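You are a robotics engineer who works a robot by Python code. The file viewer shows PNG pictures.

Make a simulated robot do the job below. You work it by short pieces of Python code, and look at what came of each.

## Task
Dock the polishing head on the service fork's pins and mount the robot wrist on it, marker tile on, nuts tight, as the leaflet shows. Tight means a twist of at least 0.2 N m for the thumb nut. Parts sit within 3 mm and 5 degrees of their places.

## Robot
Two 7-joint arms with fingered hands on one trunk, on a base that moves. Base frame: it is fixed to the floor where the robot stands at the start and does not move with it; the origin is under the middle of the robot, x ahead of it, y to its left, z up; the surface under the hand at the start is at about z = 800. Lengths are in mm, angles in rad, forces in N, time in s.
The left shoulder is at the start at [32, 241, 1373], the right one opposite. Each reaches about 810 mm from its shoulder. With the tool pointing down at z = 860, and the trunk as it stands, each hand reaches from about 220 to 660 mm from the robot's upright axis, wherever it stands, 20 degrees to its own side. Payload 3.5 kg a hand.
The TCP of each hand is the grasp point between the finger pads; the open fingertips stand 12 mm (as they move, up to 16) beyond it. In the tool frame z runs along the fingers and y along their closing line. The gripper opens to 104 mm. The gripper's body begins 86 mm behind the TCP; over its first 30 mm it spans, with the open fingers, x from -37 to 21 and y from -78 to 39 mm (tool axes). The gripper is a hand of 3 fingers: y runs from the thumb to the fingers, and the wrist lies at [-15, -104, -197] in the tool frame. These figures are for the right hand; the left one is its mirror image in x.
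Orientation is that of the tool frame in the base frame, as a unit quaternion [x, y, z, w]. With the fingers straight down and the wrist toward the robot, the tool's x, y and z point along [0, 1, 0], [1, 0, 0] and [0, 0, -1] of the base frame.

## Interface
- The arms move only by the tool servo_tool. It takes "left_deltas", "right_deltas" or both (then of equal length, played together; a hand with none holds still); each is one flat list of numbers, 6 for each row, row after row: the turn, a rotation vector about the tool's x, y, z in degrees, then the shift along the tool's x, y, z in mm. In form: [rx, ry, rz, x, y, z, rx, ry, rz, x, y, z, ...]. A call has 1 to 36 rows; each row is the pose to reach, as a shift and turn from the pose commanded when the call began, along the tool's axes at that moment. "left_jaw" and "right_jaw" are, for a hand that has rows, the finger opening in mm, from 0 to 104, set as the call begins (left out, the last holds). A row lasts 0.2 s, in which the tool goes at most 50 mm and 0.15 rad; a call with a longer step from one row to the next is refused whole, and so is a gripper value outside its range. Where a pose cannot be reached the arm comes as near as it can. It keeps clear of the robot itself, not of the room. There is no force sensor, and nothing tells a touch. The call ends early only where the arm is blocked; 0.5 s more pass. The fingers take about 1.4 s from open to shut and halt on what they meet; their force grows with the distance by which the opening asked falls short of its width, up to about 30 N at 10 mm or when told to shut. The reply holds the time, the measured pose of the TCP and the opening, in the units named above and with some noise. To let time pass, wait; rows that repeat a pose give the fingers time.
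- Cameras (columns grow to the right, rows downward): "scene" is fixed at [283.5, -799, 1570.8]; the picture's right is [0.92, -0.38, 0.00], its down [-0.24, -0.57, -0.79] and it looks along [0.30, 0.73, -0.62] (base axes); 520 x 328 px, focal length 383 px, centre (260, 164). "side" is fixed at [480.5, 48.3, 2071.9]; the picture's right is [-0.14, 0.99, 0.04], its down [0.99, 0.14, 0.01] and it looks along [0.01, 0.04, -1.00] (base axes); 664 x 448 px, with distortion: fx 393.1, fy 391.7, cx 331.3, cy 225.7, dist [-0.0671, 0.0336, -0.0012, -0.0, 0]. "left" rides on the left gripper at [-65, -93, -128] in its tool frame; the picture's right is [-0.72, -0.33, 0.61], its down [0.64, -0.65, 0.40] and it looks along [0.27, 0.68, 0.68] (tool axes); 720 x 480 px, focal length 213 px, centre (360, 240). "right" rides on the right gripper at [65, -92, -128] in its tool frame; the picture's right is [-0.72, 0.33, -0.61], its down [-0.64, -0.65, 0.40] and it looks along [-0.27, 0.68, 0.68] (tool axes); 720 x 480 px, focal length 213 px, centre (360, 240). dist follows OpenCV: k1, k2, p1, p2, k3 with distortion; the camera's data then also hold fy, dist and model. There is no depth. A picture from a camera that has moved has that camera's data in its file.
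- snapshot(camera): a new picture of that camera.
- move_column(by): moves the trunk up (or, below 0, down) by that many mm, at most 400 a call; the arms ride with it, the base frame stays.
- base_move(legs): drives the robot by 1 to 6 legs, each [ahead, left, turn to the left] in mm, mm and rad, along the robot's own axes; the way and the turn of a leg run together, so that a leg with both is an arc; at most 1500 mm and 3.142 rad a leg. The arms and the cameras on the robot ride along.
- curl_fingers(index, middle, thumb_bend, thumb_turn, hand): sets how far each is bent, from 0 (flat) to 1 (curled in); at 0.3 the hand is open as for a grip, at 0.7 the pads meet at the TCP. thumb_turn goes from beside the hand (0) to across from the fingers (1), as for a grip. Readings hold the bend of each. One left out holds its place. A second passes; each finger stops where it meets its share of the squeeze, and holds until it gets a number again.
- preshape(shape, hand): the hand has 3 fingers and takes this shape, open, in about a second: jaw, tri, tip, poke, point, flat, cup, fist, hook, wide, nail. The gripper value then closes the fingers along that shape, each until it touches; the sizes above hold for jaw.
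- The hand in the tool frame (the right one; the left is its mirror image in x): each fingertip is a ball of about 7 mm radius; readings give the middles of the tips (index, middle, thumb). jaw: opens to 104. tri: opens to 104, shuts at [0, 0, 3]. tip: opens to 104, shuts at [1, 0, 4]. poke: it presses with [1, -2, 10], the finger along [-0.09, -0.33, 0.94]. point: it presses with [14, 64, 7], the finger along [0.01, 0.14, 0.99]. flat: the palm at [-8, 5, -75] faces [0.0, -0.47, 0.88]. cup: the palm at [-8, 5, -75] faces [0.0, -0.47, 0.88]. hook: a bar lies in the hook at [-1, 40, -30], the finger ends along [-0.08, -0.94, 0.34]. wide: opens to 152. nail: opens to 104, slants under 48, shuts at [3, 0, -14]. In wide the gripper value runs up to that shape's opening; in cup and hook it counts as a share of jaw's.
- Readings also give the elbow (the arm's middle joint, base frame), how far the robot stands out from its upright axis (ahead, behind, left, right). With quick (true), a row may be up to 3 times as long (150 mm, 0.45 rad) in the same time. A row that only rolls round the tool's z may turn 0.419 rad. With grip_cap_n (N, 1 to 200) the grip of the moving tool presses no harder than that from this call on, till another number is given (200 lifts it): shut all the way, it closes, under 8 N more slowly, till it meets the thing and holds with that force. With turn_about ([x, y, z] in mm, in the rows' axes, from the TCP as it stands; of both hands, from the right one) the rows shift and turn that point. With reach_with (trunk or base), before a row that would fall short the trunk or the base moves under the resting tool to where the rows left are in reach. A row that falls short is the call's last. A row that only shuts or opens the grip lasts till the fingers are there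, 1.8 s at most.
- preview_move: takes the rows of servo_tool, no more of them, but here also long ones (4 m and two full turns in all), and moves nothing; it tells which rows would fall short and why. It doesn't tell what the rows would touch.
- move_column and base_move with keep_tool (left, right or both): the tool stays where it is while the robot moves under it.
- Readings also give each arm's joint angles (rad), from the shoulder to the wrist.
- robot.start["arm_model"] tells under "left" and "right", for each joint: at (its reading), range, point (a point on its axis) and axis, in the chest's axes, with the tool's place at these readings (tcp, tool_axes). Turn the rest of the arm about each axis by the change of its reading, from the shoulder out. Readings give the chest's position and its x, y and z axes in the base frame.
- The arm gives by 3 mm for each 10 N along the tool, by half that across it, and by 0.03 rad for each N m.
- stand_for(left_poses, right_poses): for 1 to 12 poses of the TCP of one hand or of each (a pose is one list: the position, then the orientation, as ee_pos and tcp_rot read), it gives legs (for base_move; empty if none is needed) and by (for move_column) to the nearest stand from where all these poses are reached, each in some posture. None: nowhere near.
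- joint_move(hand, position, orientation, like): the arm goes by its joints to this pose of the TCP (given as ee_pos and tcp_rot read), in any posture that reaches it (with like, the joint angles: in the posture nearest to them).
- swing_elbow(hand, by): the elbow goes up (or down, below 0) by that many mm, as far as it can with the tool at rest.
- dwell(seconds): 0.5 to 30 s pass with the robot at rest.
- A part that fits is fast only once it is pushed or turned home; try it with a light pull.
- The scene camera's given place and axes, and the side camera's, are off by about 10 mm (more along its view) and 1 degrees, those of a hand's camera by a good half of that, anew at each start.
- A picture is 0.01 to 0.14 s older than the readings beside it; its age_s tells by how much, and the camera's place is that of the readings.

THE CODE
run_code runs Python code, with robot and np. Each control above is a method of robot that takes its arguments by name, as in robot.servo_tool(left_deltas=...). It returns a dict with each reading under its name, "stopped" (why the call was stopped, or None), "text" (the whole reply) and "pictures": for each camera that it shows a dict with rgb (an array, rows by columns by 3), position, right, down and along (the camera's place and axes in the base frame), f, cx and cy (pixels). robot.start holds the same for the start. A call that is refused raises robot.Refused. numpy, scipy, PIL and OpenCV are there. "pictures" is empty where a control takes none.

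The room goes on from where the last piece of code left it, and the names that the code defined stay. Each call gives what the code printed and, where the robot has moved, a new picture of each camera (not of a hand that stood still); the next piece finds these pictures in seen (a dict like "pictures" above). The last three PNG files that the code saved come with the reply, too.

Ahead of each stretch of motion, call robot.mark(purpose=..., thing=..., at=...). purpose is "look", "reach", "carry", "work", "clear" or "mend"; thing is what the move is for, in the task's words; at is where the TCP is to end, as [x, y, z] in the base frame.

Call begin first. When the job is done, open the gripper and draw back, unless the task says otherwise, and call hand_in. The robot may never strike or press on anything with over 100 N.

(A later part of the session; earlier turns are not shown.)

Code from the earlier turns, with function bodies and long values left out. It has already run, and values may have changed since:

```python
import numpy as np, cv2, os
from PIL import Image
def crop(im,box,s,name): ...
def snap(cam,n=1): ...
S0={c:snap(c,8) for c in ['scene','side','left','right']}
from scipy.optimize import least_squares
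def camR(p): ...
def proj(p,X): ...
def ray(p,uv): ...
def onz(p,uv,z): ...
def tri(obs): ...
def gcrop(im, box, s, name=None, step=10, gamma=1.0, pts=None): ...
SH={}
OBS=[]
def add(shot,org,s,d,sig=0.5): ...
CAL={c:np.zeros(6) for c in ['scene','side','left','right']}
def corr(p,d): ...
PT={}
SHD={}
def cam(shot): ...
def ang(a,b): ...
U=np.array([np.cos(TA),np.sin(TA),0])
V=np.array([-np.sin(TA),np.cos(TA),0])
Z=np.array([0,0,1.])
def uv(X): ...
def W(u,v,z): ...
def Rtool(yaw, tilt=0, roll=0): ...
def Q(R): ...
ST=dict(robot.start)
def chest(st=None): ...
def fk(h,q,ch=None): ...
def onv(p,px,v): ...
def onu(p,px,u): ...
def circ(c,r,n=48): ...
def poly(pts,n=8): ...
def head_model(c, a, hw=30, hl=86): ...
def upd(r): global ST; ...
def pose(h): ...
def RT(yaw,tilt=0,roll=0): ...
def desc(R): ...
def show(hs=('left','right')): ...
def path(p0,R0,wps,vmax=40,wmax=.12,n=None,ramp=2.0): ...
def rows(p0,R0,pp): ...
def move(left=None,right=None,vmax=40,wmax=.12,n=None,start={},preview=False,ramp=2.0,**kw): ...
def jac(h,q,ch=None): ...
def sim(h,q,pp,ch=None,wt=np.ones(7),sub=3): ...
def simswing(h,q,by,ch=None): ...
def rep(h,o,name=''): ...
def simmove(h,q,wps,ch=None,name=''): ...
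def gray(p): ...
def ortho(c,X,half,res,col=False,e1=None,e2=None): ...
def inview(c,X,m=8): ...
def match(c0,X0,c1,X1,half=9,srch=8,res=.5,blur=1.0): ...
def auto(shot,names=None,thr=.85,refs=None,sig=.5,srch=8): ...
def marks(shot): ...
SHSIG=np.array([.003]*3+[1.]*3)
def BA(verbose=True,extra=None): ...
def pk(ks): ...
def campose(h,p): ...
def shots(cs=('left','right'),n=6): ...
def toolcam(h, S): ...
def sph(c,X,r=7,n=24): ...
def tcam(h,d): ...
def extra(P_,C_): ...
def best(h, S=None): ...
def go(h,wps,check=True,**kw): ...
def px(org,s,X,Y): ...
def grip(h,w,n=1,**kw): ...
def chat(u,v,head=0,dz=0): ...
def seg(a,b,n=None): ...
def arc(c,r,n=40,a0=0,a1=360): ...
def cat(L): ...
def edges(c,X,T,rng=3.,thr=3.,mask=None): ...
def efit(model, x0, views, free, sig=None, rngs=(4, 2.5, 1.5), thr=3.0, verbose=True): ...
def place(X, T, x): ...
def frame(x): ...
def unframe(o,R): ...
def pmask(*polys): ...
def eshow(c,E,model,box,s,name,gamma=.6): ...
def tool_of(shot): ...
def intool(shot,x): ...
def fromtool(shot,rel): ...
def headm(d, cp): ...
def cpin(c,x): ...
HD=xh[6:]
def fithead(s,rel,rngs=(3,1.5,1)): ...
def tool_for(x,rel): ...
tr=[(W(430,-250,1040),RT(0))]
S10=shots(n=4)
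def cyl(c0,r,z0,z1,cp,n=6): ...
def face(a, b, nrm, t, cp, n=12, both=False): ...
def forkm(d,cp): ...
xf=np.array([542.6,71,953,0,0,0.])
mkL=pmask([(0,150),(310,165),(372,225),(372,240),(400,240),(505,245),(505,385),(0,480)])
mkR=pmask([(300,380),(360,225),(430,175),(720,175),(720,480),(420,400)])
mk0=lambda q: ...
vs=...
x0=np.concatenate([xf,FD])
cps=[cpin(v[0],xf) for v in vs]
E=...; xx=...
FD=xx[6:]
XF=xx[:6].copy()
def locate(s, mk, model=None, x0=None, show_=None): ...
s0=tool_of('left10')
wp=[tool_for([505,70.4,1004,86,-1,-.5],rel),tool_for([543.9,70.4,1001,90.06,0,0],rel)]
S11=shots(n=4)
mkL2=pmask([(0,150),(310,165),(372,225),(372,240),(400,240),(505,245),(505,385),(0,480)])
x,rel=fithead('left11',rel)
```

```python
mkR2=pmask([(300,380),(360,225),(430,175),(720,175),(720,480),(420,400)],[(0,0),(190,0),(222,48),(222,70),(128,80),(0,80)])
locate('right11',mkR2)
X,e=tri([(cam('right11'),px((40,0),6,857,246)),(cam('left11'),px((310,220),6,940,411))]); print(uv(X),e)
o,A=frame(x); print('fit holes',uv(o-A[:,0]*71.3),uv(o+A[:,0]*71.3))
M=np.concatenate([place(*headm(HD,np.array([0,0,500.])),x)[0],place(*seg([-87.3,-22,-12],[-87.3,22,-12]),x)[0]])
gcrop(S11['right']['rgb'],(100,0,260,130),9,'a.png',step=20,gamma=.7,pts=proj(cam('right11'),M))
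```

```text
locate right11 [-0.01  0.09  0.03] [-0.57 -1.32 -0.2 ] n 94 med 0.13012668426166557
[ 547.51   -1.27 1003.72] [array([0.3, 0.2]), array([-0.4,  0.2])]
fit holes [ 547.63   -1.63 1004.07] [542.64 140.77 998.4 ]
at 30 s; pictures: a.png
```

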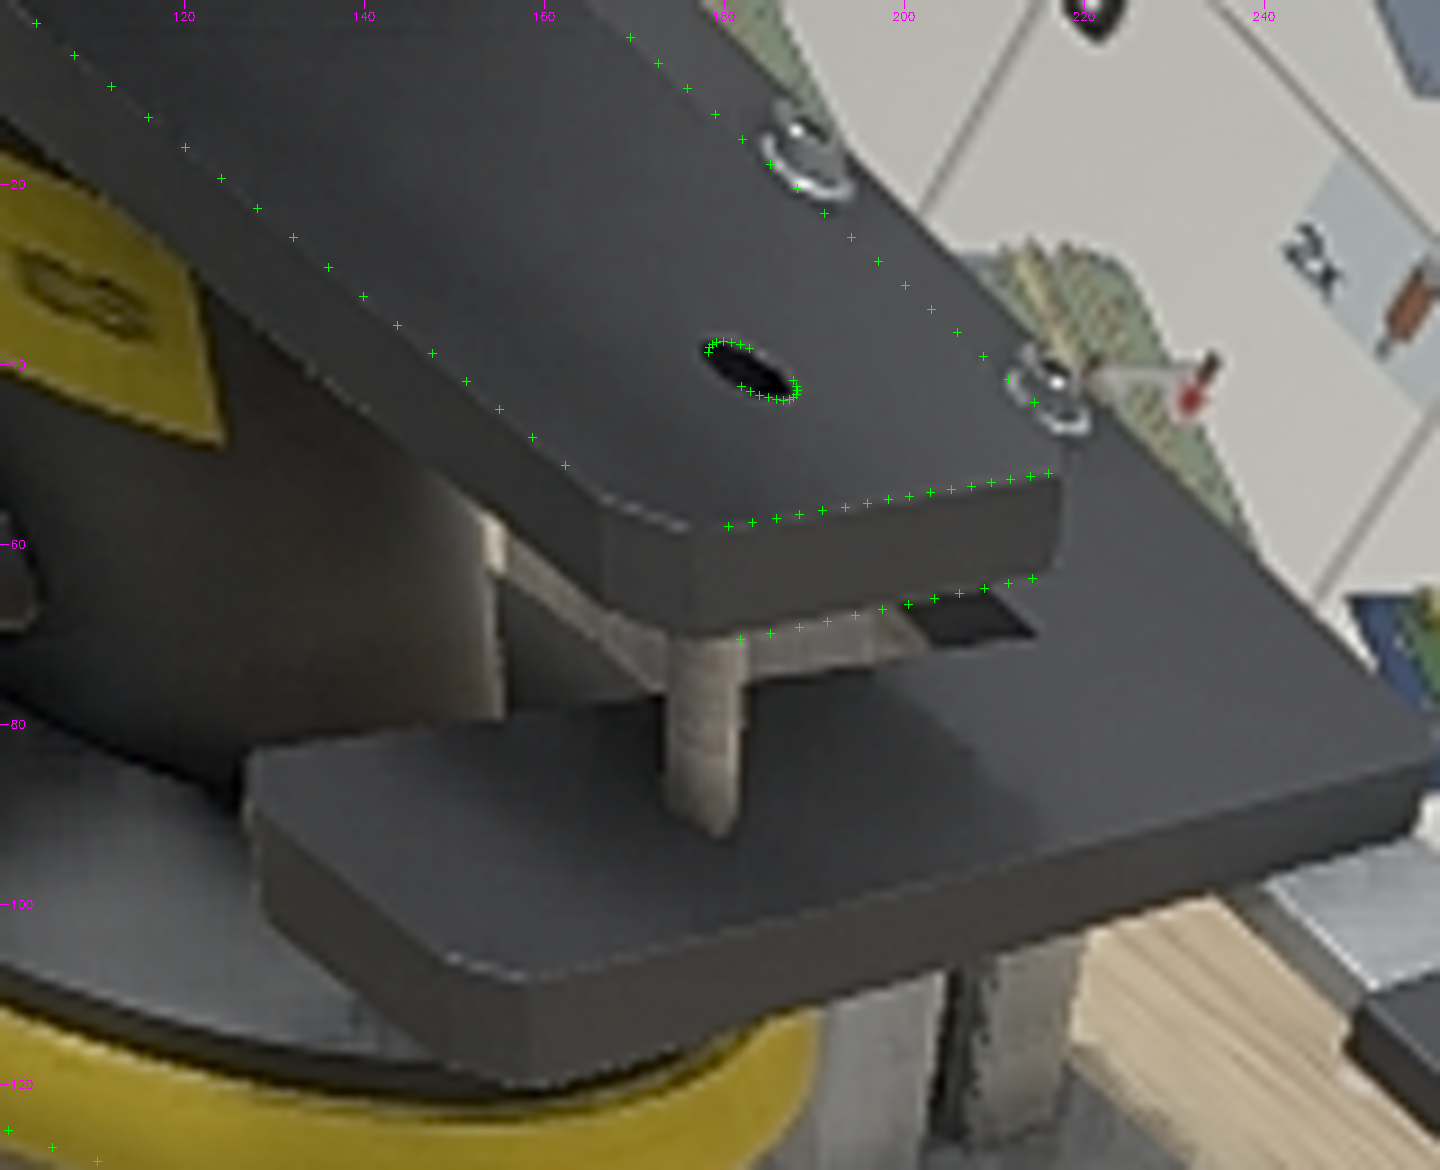

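```python
s0=tool_of('left11')
wp=[tool_for([543.45,70.8,999,90.06,x[4],x[5]],rel),tool_for([543.45,70.8,986,90.06,x[4],x[5]],rel)]
pp=path(*s0,wp[:1],n=2,ramp=1)+path(*wp[0],wp[1:],n=4,ramp=1)
r=upd(robot.servo_tool(left_deltas=rows(*s0,pp))); show(['left'])
S12=shots(n=4)
locate('left12',mkL2)
x,rel=fithead('left12',rel)
gcrop(S12['right']['rgb'],(100,0,260,130),8,'a.png',step=20,gamma=.7)
```

```text
left uvz [ 545.61   66.11 1002.6 ] yaw,tilt,roll [41.24 -0.21  3.38] w 44.7 elbow [ 263.22  189.41 1138.3 ] q [0.524, 0.072, -0.618, 1.524, -0.326, -1.826, 1.29]
t 31.3 base [45.5, -23.5, -0.001] chest [50.4, -24.3, 1394.1] [0.9996, 0.0012, -0.0267]
shots 12
locate left12 [-0.06  0.06 -0.19] [0.43 0.45 0.84] n 105 med 0.11239154039462038
fit [543.84  69.8  985.61  89.97  -3.58  -3.24] n [104] med px 0.17 sd [0.08 0.06 0.13 0.08 0.13 0.09]
left12 [ 0.46  0.62 18.01]
at 31 s; pictures: scene, left, side, b.png, a.png
```

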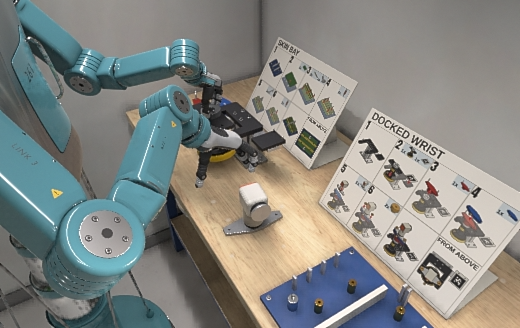

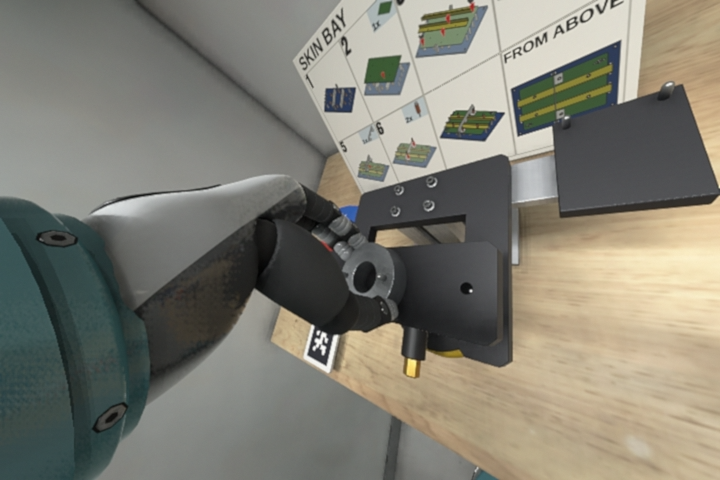

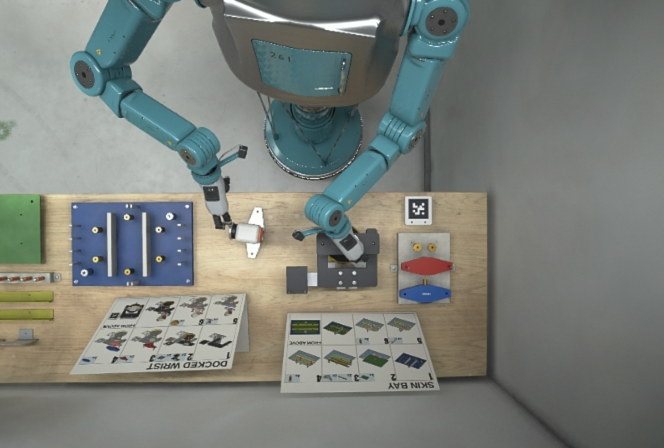

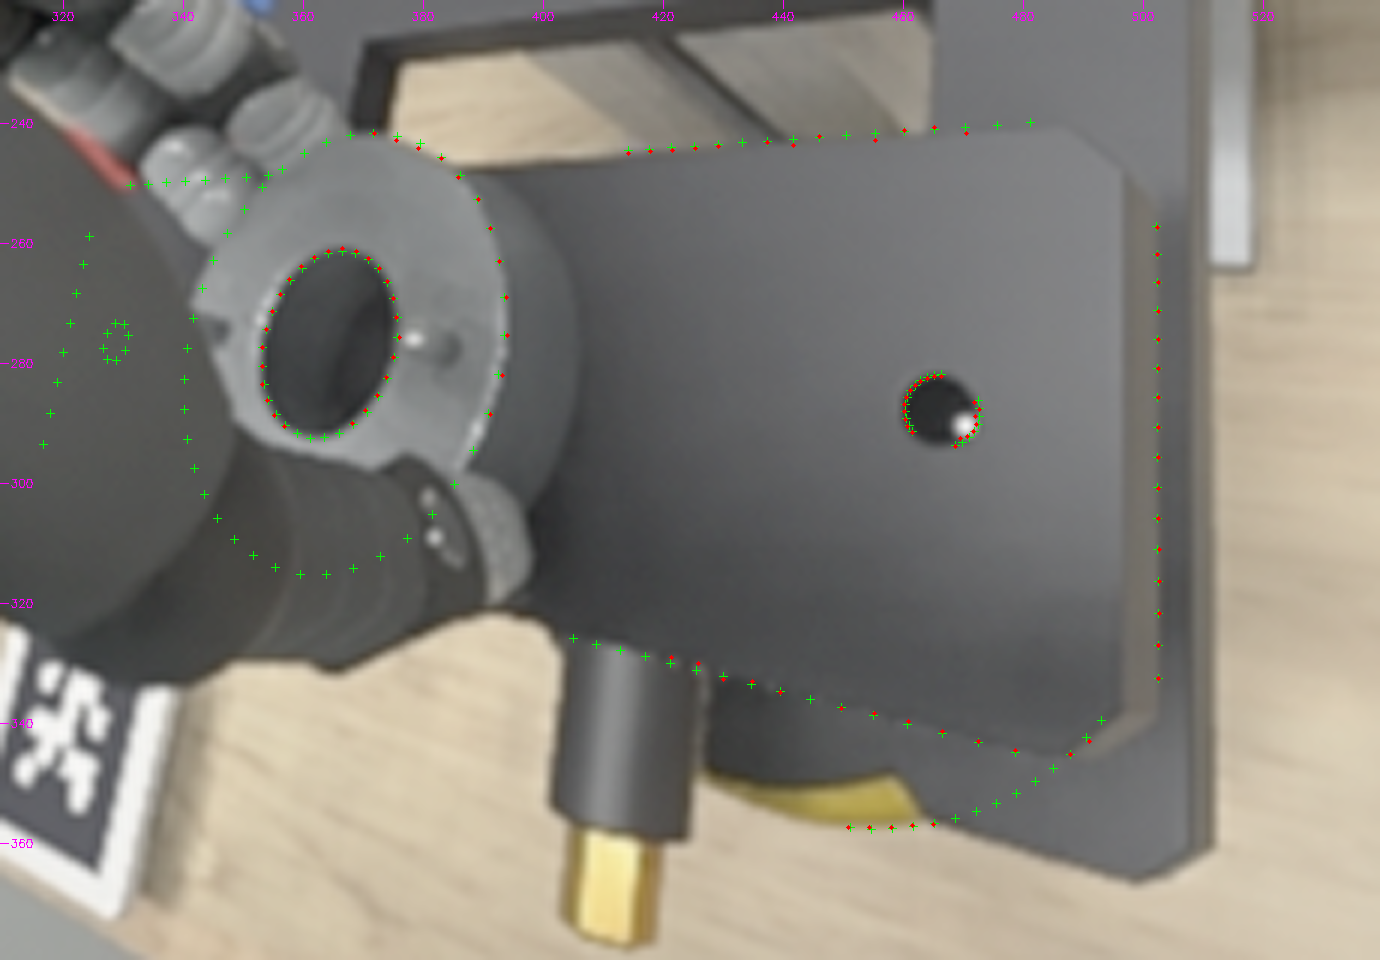

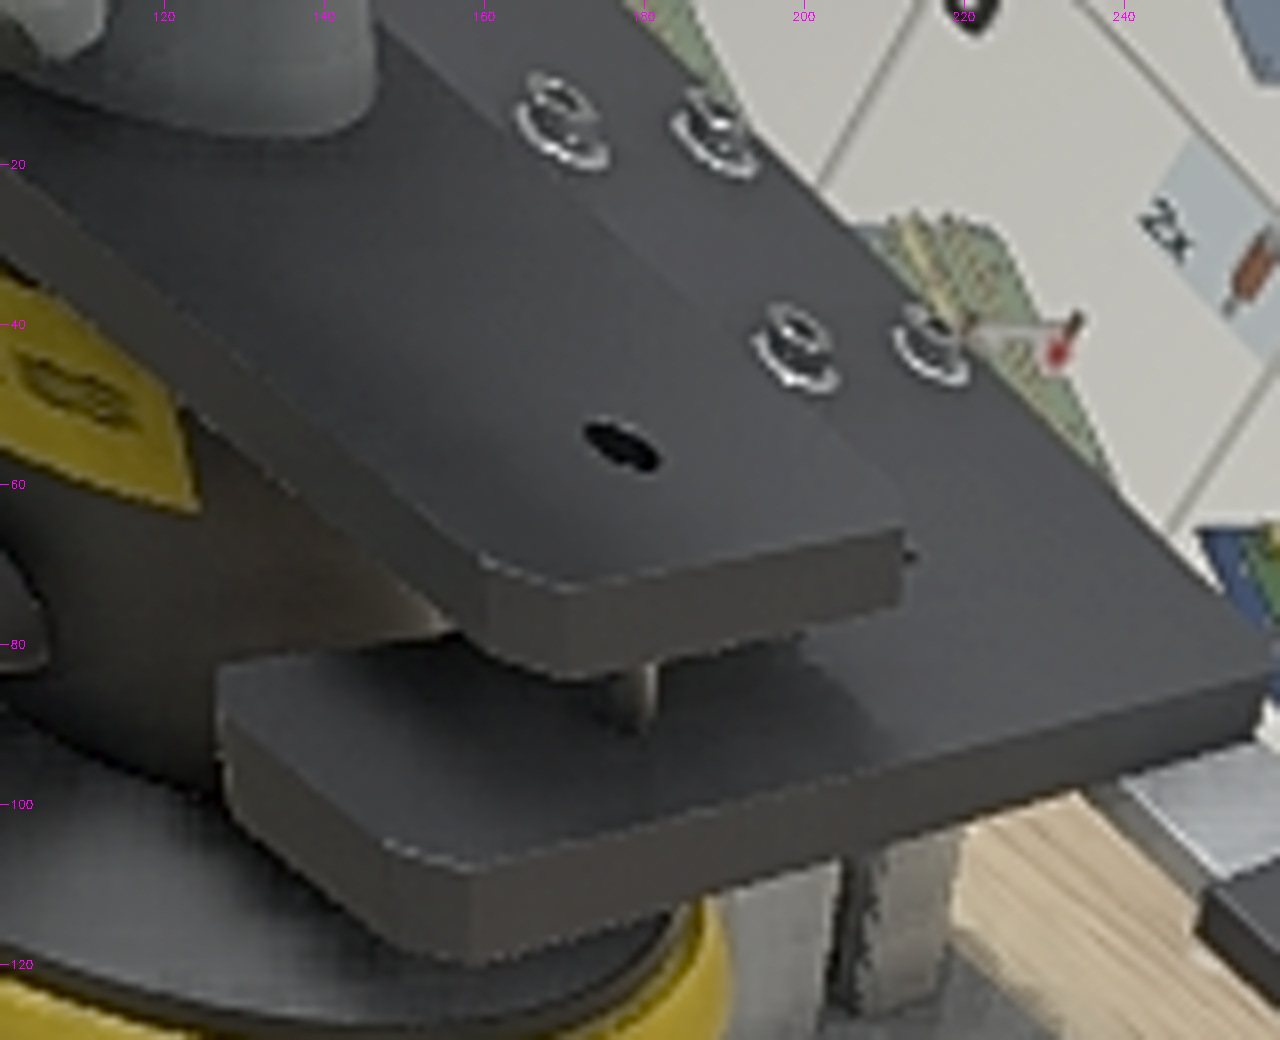

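```python
s0=tool_of('left12')
o,A=frame(x); bc=o+A[:,2]*12   # boss centre at grip height
R1=RT(desc(s0[1])[0]); p1=W(543.9,70.4,962.6+12)-R1@(s0[1].T@(bc-s0[0]))
print(uv(s0[0]),uv(p1))
r=move(left=[(p1,R1)],n=7,ramp=1.5,start={'left':s0}); show(['left'])
S13=shots(n=4)
locate('left13',mkL2)
rel=(rel[0],R1.T@frame([0,0,0,90,0,0])[1])
x,rel=fithead('left13',rel,(4,2,1))
gcrop(S13['right']['rgb'],(40,0,260,160),6,'a.png',step=20,gamma=.7)
```

```text
[ 544.31   68.23 1003.56] [544.83  68.36 980.73]
left uvz [545.66  67.21 984.8 ] yaw,tilt,roll [41.25  0.03 -0.25] w 44.3 elbow [ 249.97  192.08 1134.4 ] q [0.473, 0.086, -0.602, 1.525, -0.325, -1.731, 1.337]
t 32.9 base [45.4, -23.5, -0.001] chest [49.3, -25.0, 1395.2] [0.9997, 0.0013, -0.0257]
shots 13
locate left13 [-0.01 -0.12 -0.19] [ 0.1  -0.06  1.37] n 90 med 0.07565087419271249
fit [543.17  68.11 969.57  89.73  -2.65  -2.9 ] n [89] med px 0.18 sd [0.08 0.05 0.15 0.11 0.15 0.09]
left13 [ 1.56 -0.76 15.76]
at 33 s; pictures: scene, left, side, b.png, a.png
```

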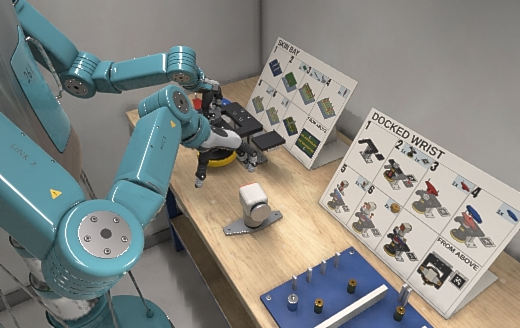

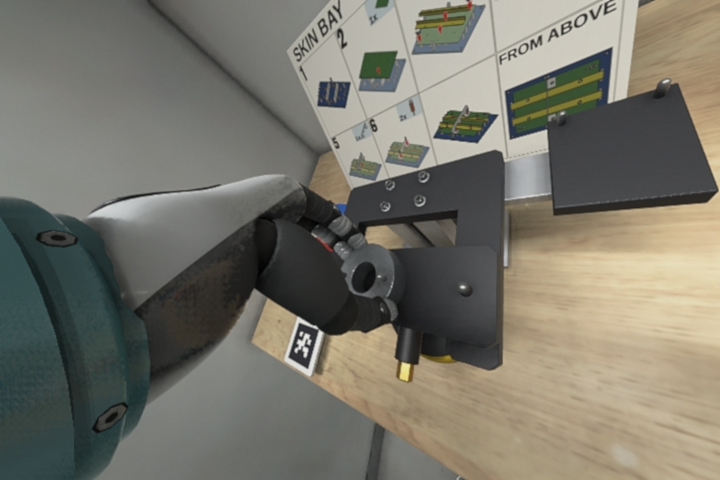

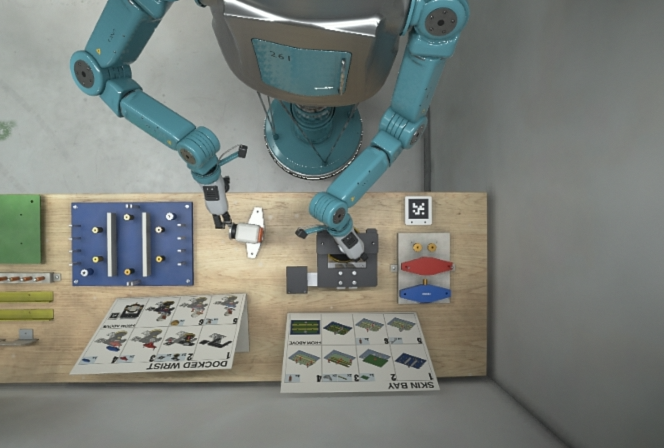

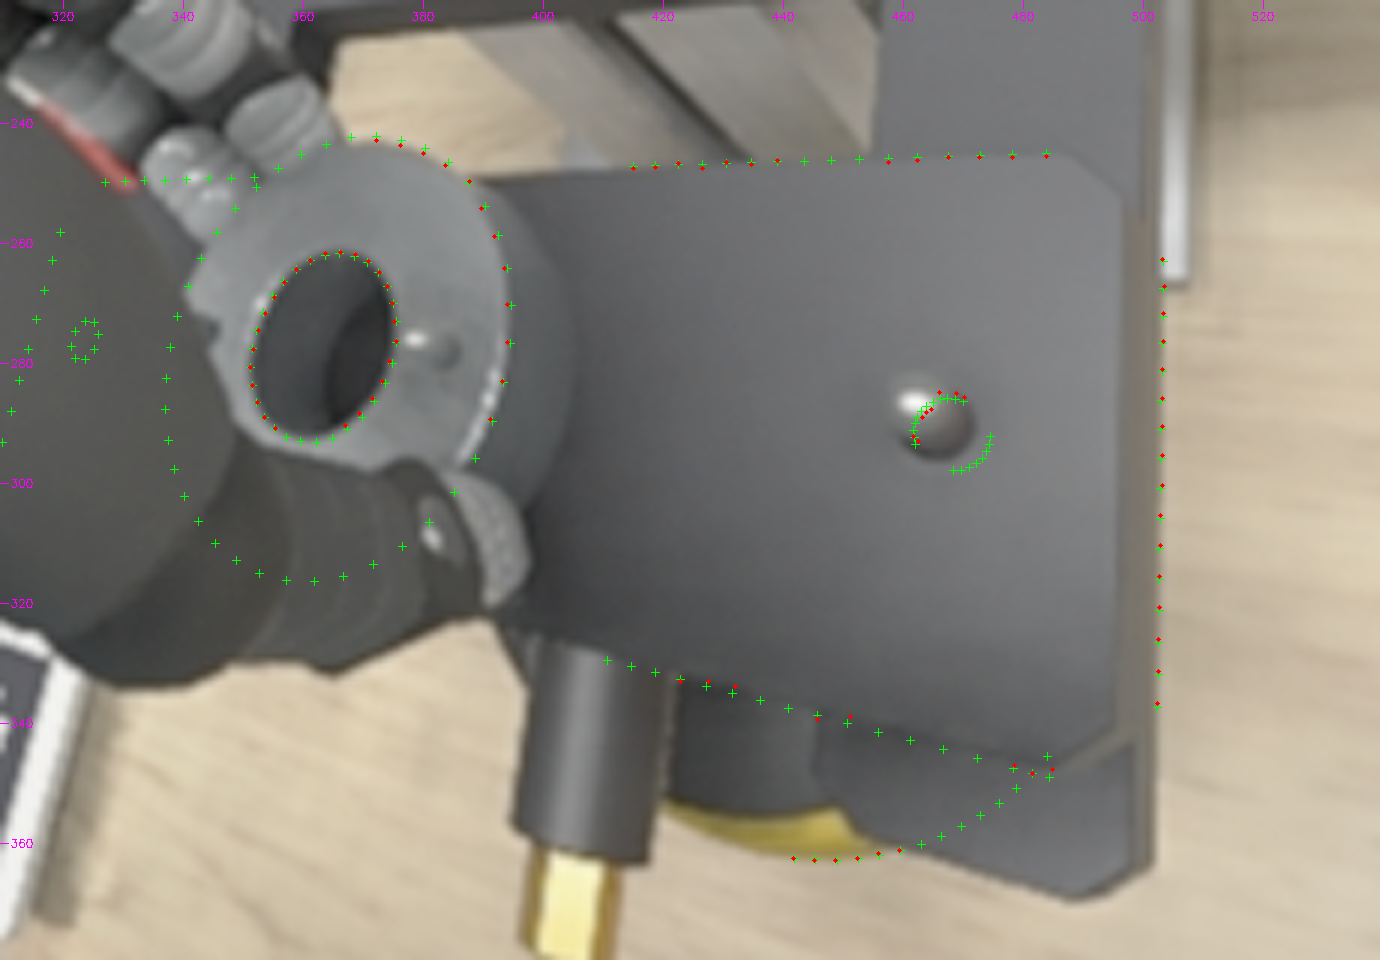

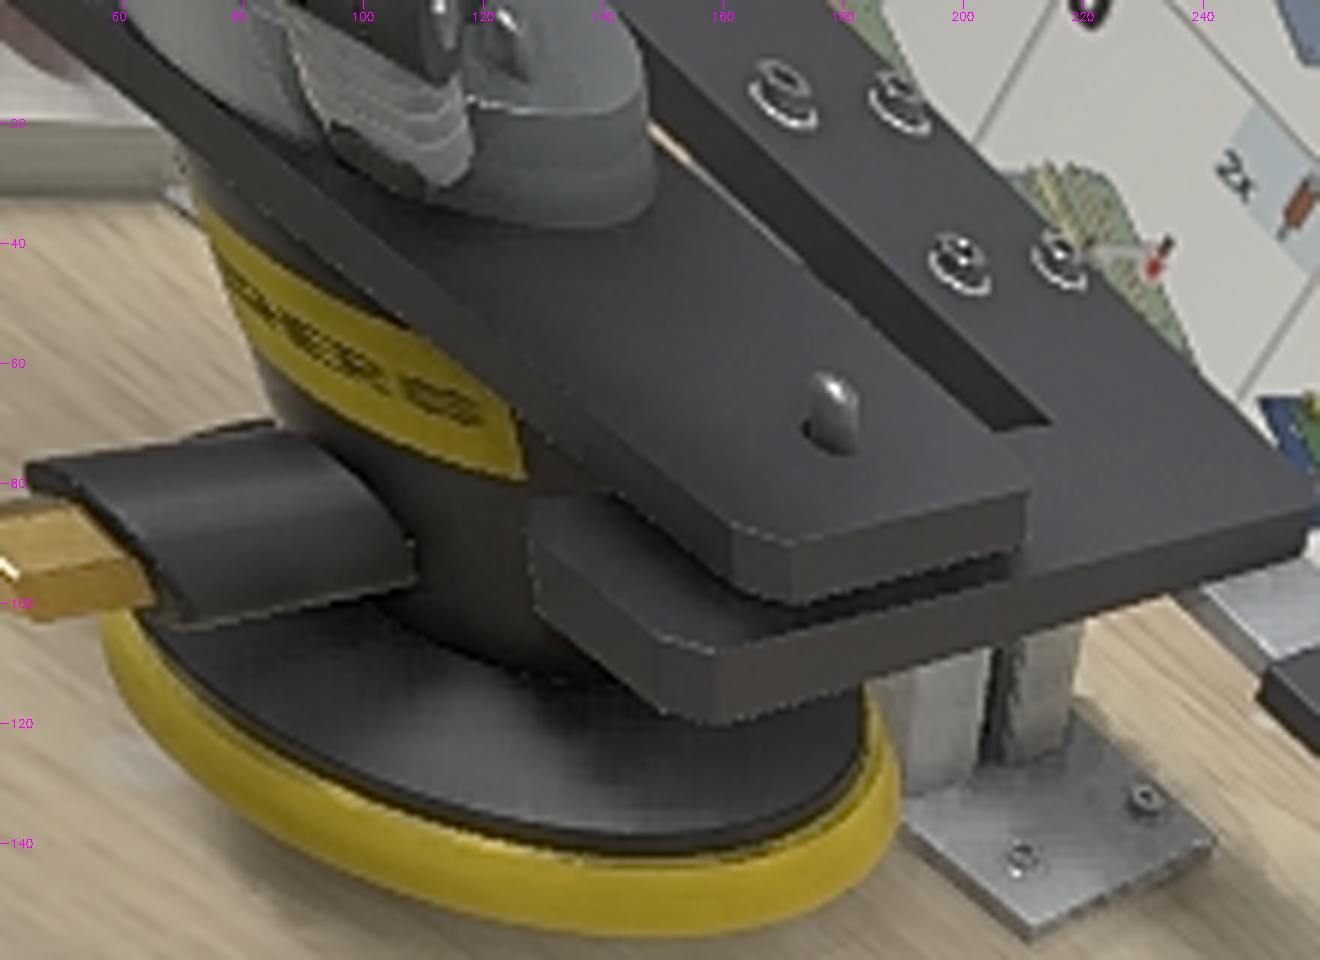

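```python
robot.mark(purpose='clear',thing='polishing head',at=pose('left')[0].tolist())
r=grip('left',74); show(['left'])
S14=shots(n=4)
gcrop(S14['right']['rgb'],(40,0,260,160),6,'a.png',step=20,gamma=.7)
gcrop(S14['left']['rgb'],(310,200,540,380),6,'b.png',step=20,gamma=.7)
```

```text
width 74.5 [[-5.9, 44.9, 4.0], [10.6, 43.7, 4.2], [0.1, -46.0, 3.0]] [0.41, 0.41, 0.42, 0.99]
left uvz [544.63  67.76 982.  ] yaw,tilt,roll [41.14 -0.08 -0.21] w 74.5 elbow [ 249.72  194.64 1132.3 ] q [0.468, 0.089, -0.606, 1.522, -0.326, -1.724, 1.339]
t 34.4 base [45.5, -23.5, -0.001] chest [49.5, -24.5, 1395.1] [0.9997, 0.0013, -0.0258]
shots 14
at 34 s; pictures: scene, left, side, a.png, b.png
```

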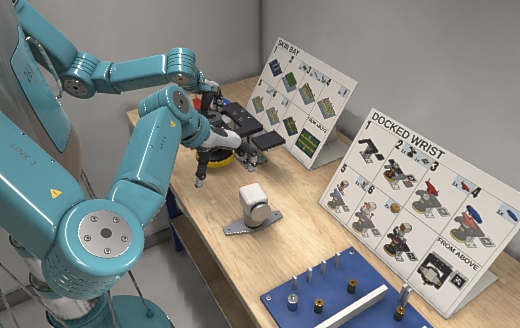

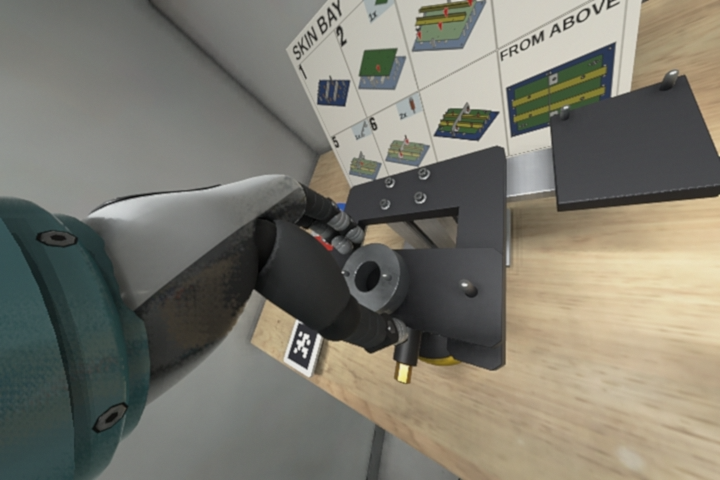

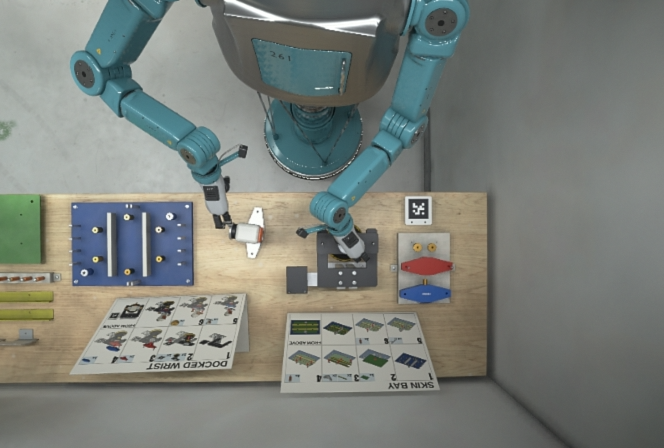

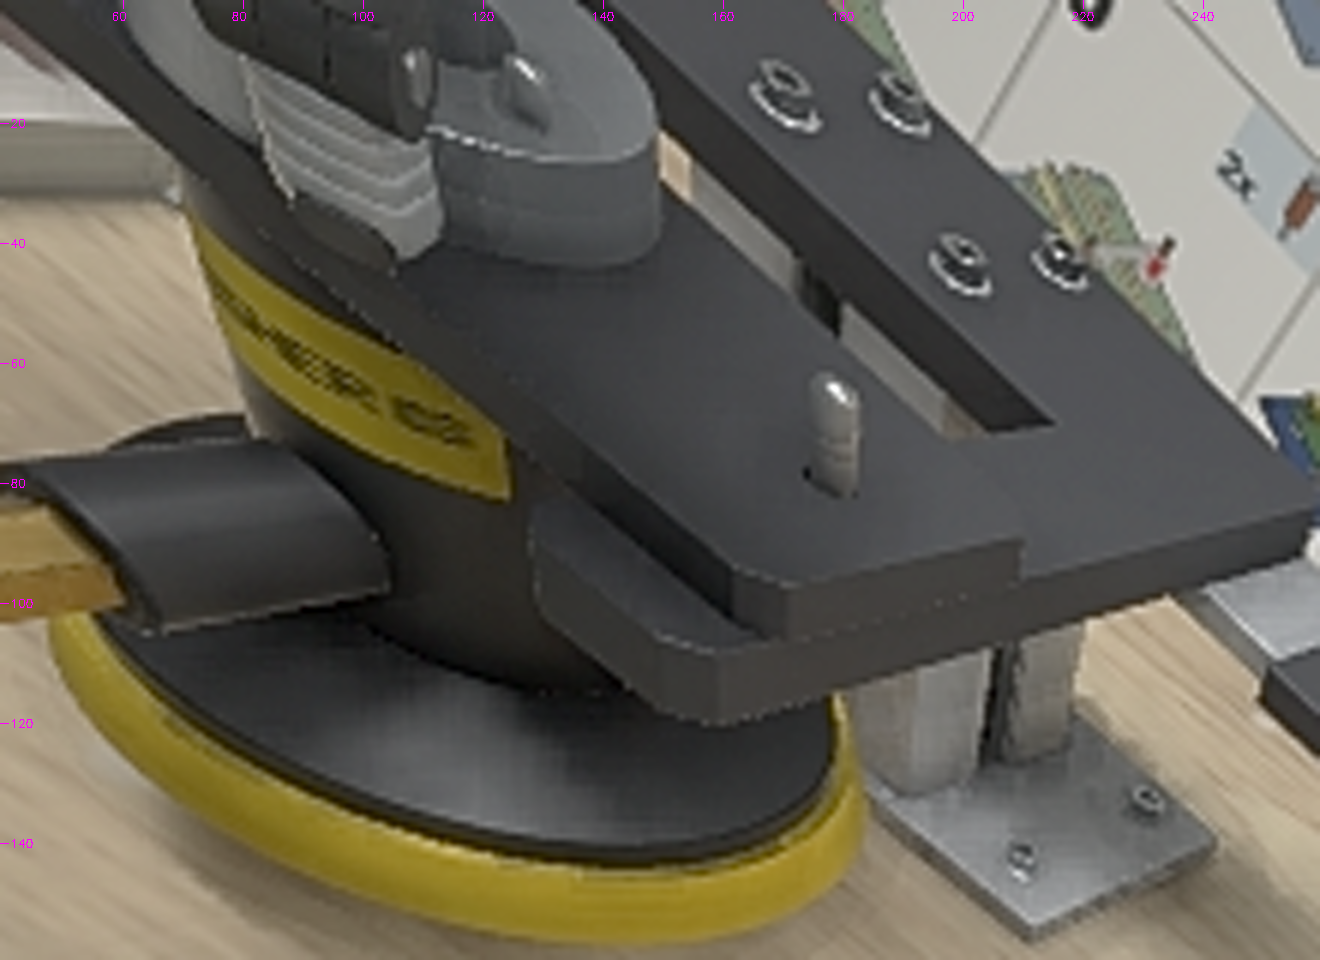

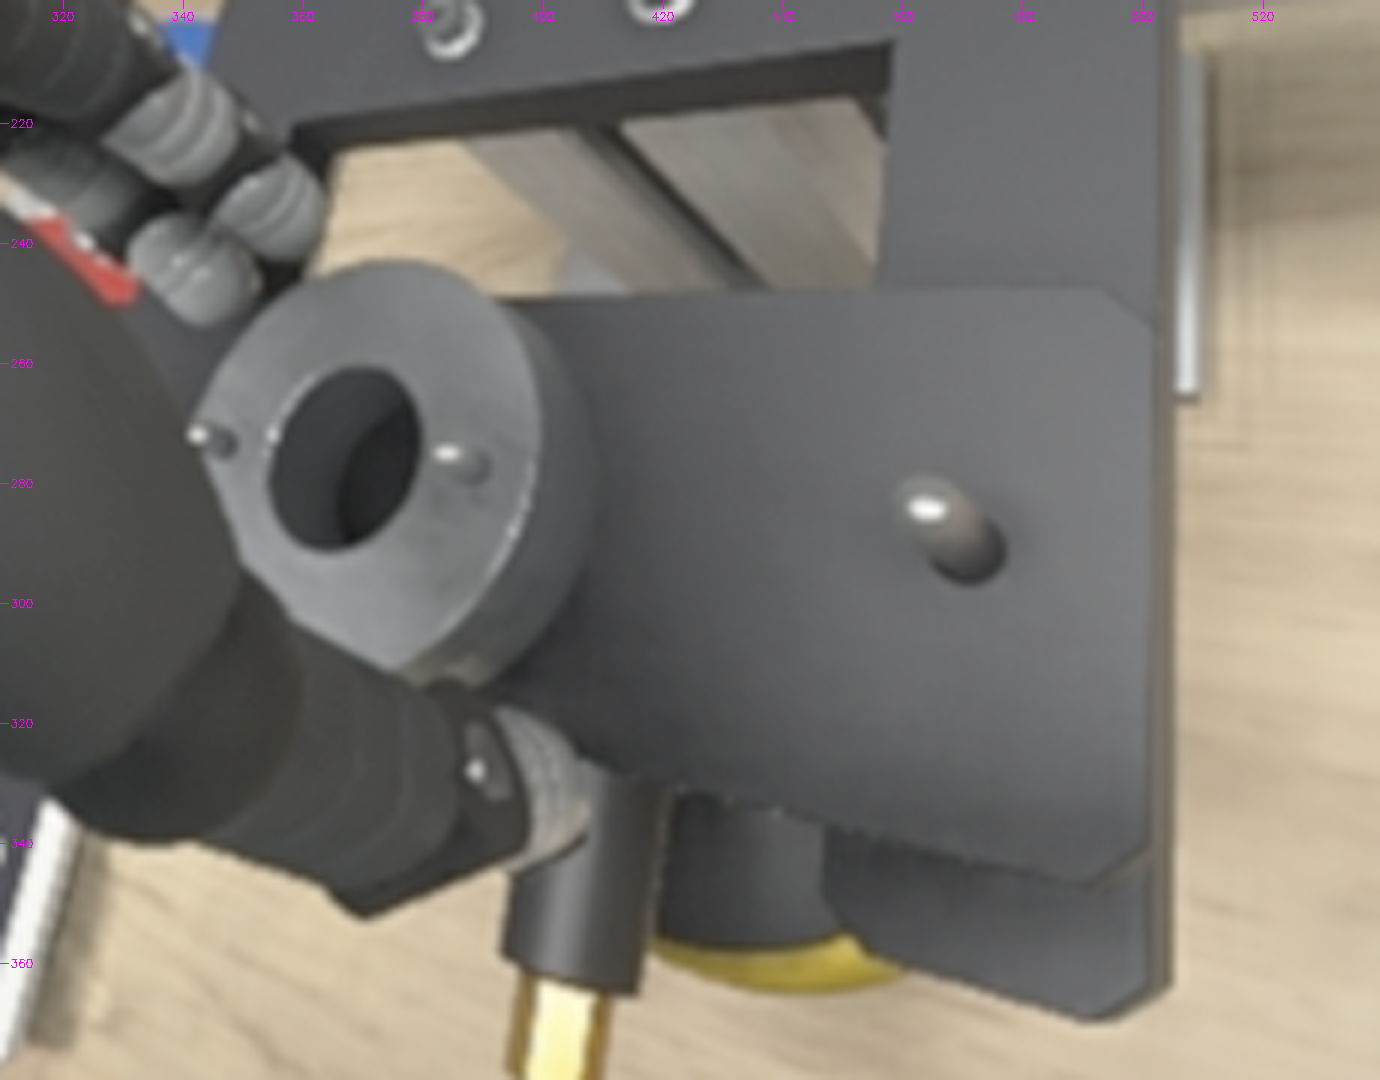

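```python
locate('left14',mkL2)
pk('tileL tileR tNR tNL tFR tFL trNR nutL nutR rbL rbR rtL blL blR d1')
TC=(PT['tNR']+PT['tNL']+PT['tFR']+PT['tFL'])/4
ims=[ortho(cam(s),TC,65,.25,True) for s in('left0','left2','left14','scene0','side0','left9')]
Image.fromarray(np.vstack([np.hstack(ims[:3]),np.hstack(ims[3:])])).save('a.png')
a=gcrop(S14['left']['rgb'],(270,305,340,385),10,gamma=.8); b=gcrop(S0['scene']['rgb'],(135,112,185,152),20,gamma=.8)
Image.fromarray(np.hstack([a,b])).save('b.png')
```

```text
locate left14 [-0.01 -0.06 -0.17] [-0.34 -0.44  0.38] n 93 med 0.08560213817510781
tileL [484.02 332.16 827.02] [1.1  0.73 1.38]
tileR [484.09 287.99 827.02] [1.08 0.67 1.36]
tNR [408.6  277.96 827.  ] [1.11 0.73 1.38]
tNL [408.79 342.32 827.02] [1.19 0.86 1.39]
tFR [472.97 277.82 827.  ] [1.08 0.68 1.37]
tFL [473.08 341.99 827.02] [1.11 0.73 1.38]
trNR [519.59 245.74 817.4 ] [1.08 0.64 1.38]
nutL [565.4  351.86 836.23] [1.11 0.76 1.42]
nutR [564.94 304.76 836.26] [1.09 0.7  1.41]
rbL [624.44 398.58 856.05] [1.15 0.78 1.41]
rbR [624.67 262.79 856.15] [1.16 0.72 1.43]
rtL [623.68 397.8  891.31] [1.25 0.95 1.52]
blL [713.99 398.77 839.18] [1.16 0.71 1.32]
blR [713.67 262.53 839.37] [1.13 0.64 1.31]
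d1 [500.36 109.53 801.53] [1.09 0.69 1.39]
at 34 s; pictures: a.png, b.png
```

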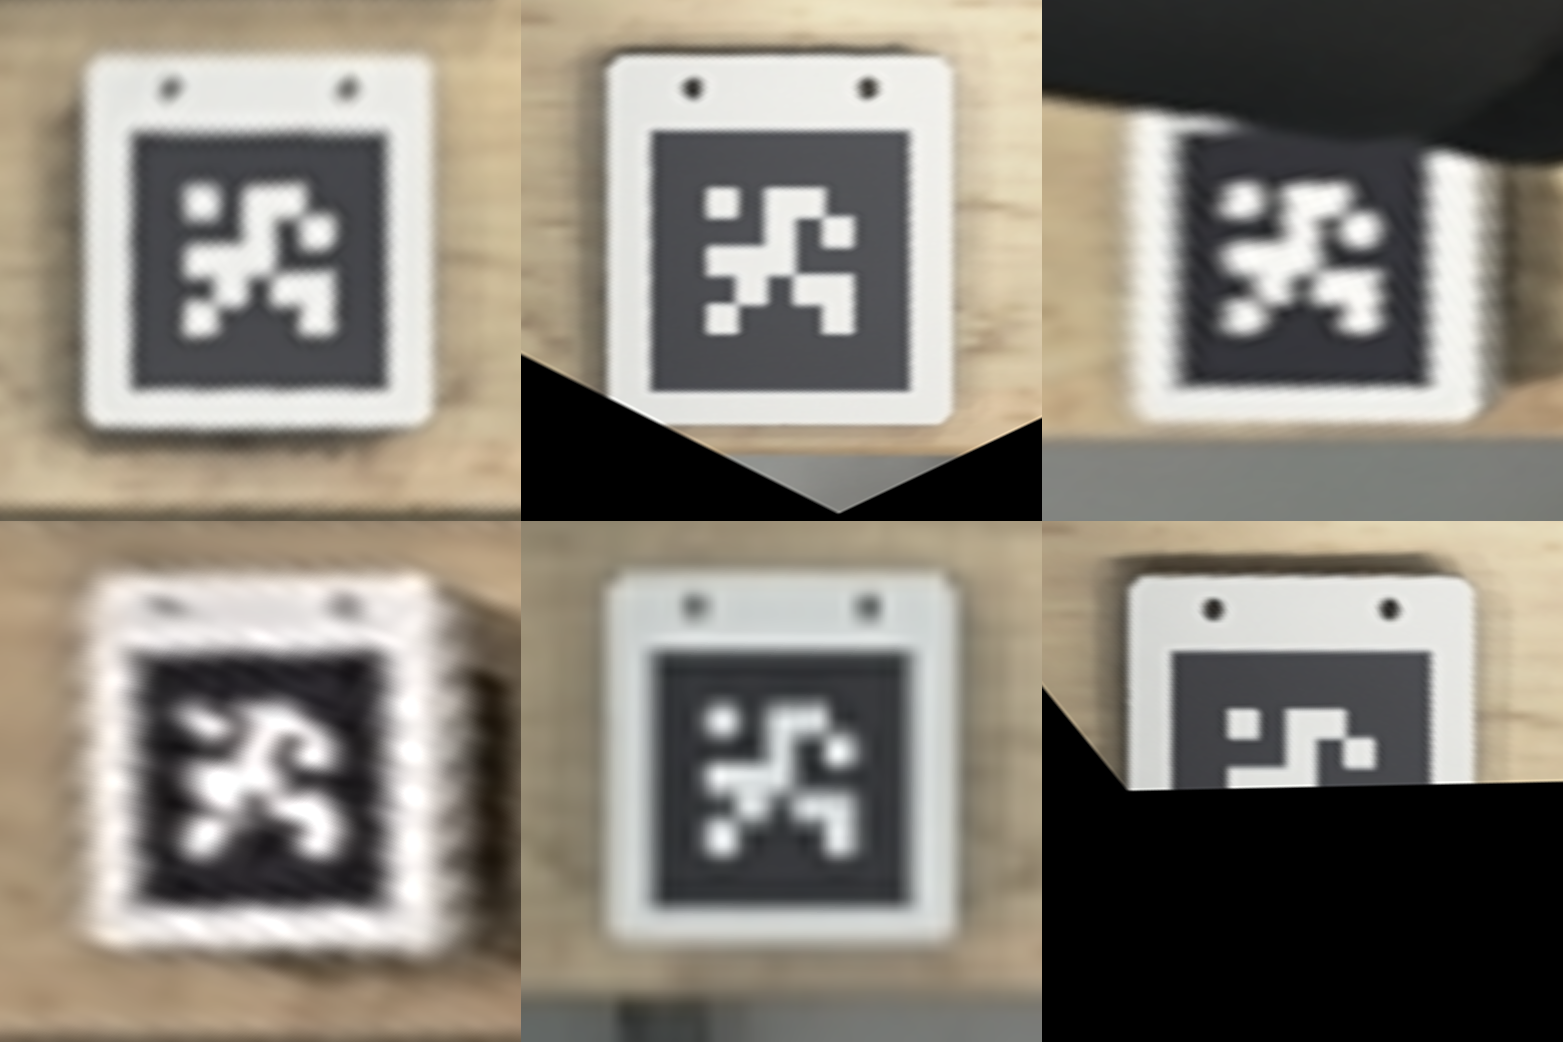

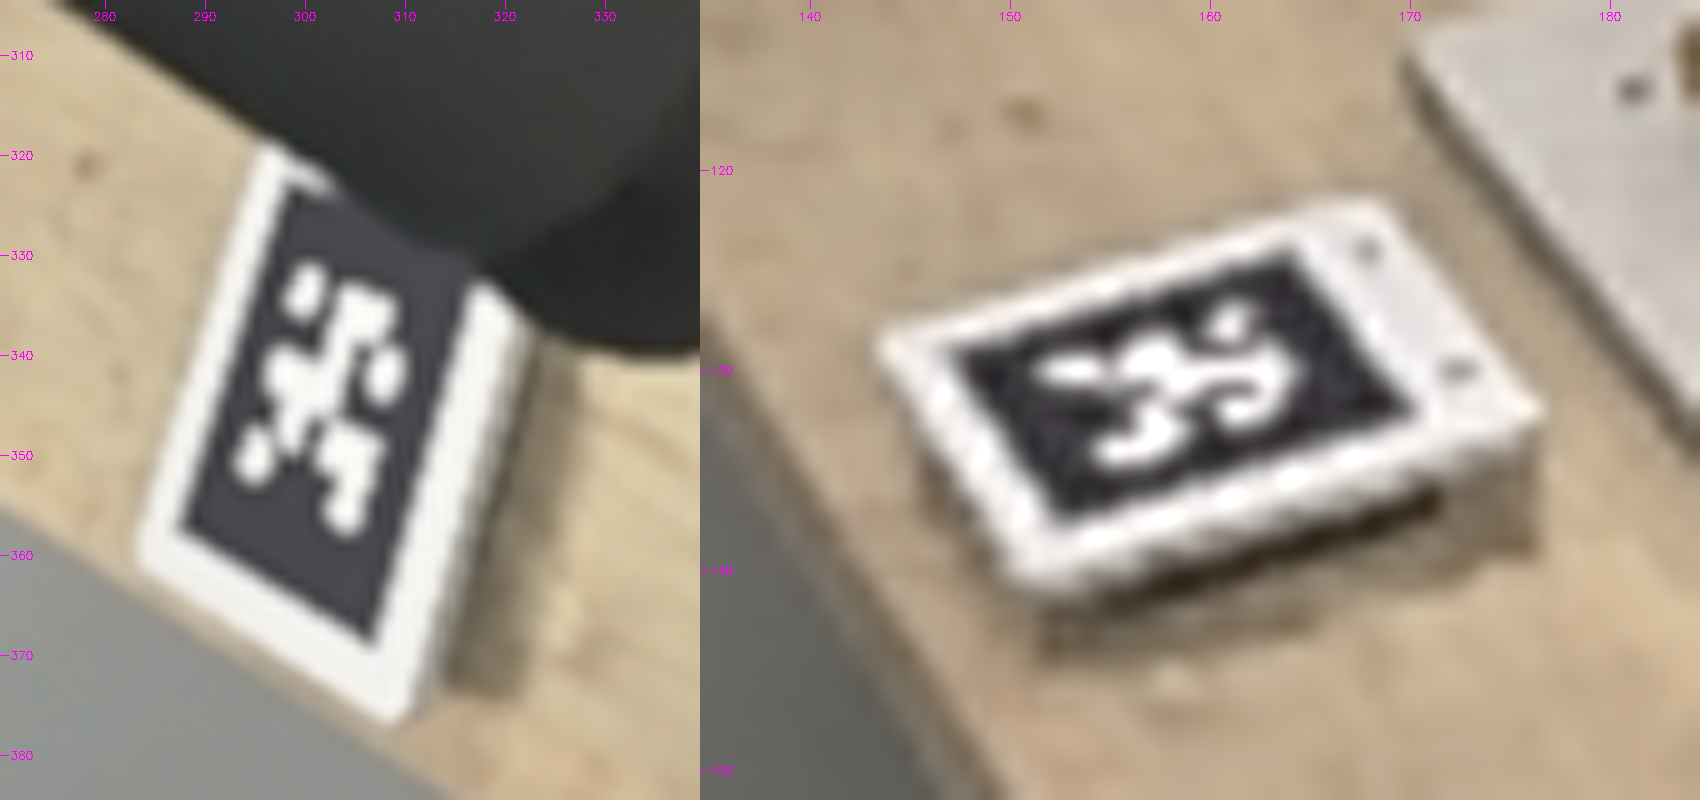

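```python
TG=TC+U*5.2-V*1.3
wp=[(W(543,70,1018),RT(38)),(W(490,200,1020),RT(18)),(W(*uv(TG)[:2],920),RT(2)),(W(*uv(TG)[:2],862),RT(0))]
simmove('left',ST['left_joint angles'],wp+[(W(*uv(TG)[:2],827),RT(0))],None,'tile')
robot.mark(purpose='reach',thing='marker tile',at=W(*uv(TG)[:2],827.5).tolist())
r=go('left',wp,left_jaw=104,vmax=40)
S15=shots(['left']); print(ST['left_fingertips'])
auto('left15',['tileR','tileL','tNR','tNL','tFR','tFL','trNR','trNL','nutR','nutL','d1','d2','d3'])
gcrop(S15['left']['rgb'],(290,150,560,400),5,'a.png',step=20,pts=marks('left15'),gamma=.8)
```

```text
tile elbow vmax 437 zmin 1127 end elbow [ 108.  397. 1161.] wrist vmax 324 q [-0.16  0.72 -0.32  1.53  0.24 -0.57  0.66] margin [0.87 0.49 1.96 0.38 2.54 0.2  1.68]
sim elbow vmax 437 zmin 1127 end elbow [ 103.  413. 1175.] wrist vmax 324 q [-0.21  0.79 -0.28  1.68  0.27 -0.66  0.69] margin [0.87 0.5  1.96 0.38 2.54 0.2  1.68]
left uvz [445.8  306.54 859.9 ] yaw,tilt,roll [ 0.19  0.09 -0.08] w 104.0 elbow [ 104.71  408.81 1177.1 ] q [-0.204, 0.782, -0.286, 1.67, 0.269, -0.665, 0.689]
t 37.5 base [45.5, -23.5, -0.001] chest [49.5, -24.5, 1395.5] [0.9997, 0.0013, -0.0258]
shots 15
[[-6.2, 58.2, 2.8], [10.9, 58.5, 3.6], [-0.3, -59.2, 1.9]]
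left15 {'tileR': ([1.4, 0.2], 0.98), 'tileL': ([1.4, 0.4], 0.96), 'tNR': ([1.3, 0.0], 1.0), 'tFR': ([1.3, 0.1], 1.0), 'trNR': ([1.1, -1.0], 0.91), 'nutR': ([0.9, -0.2], 0.94)}
at 38 s; pictures: scene, left, side, a.png
```

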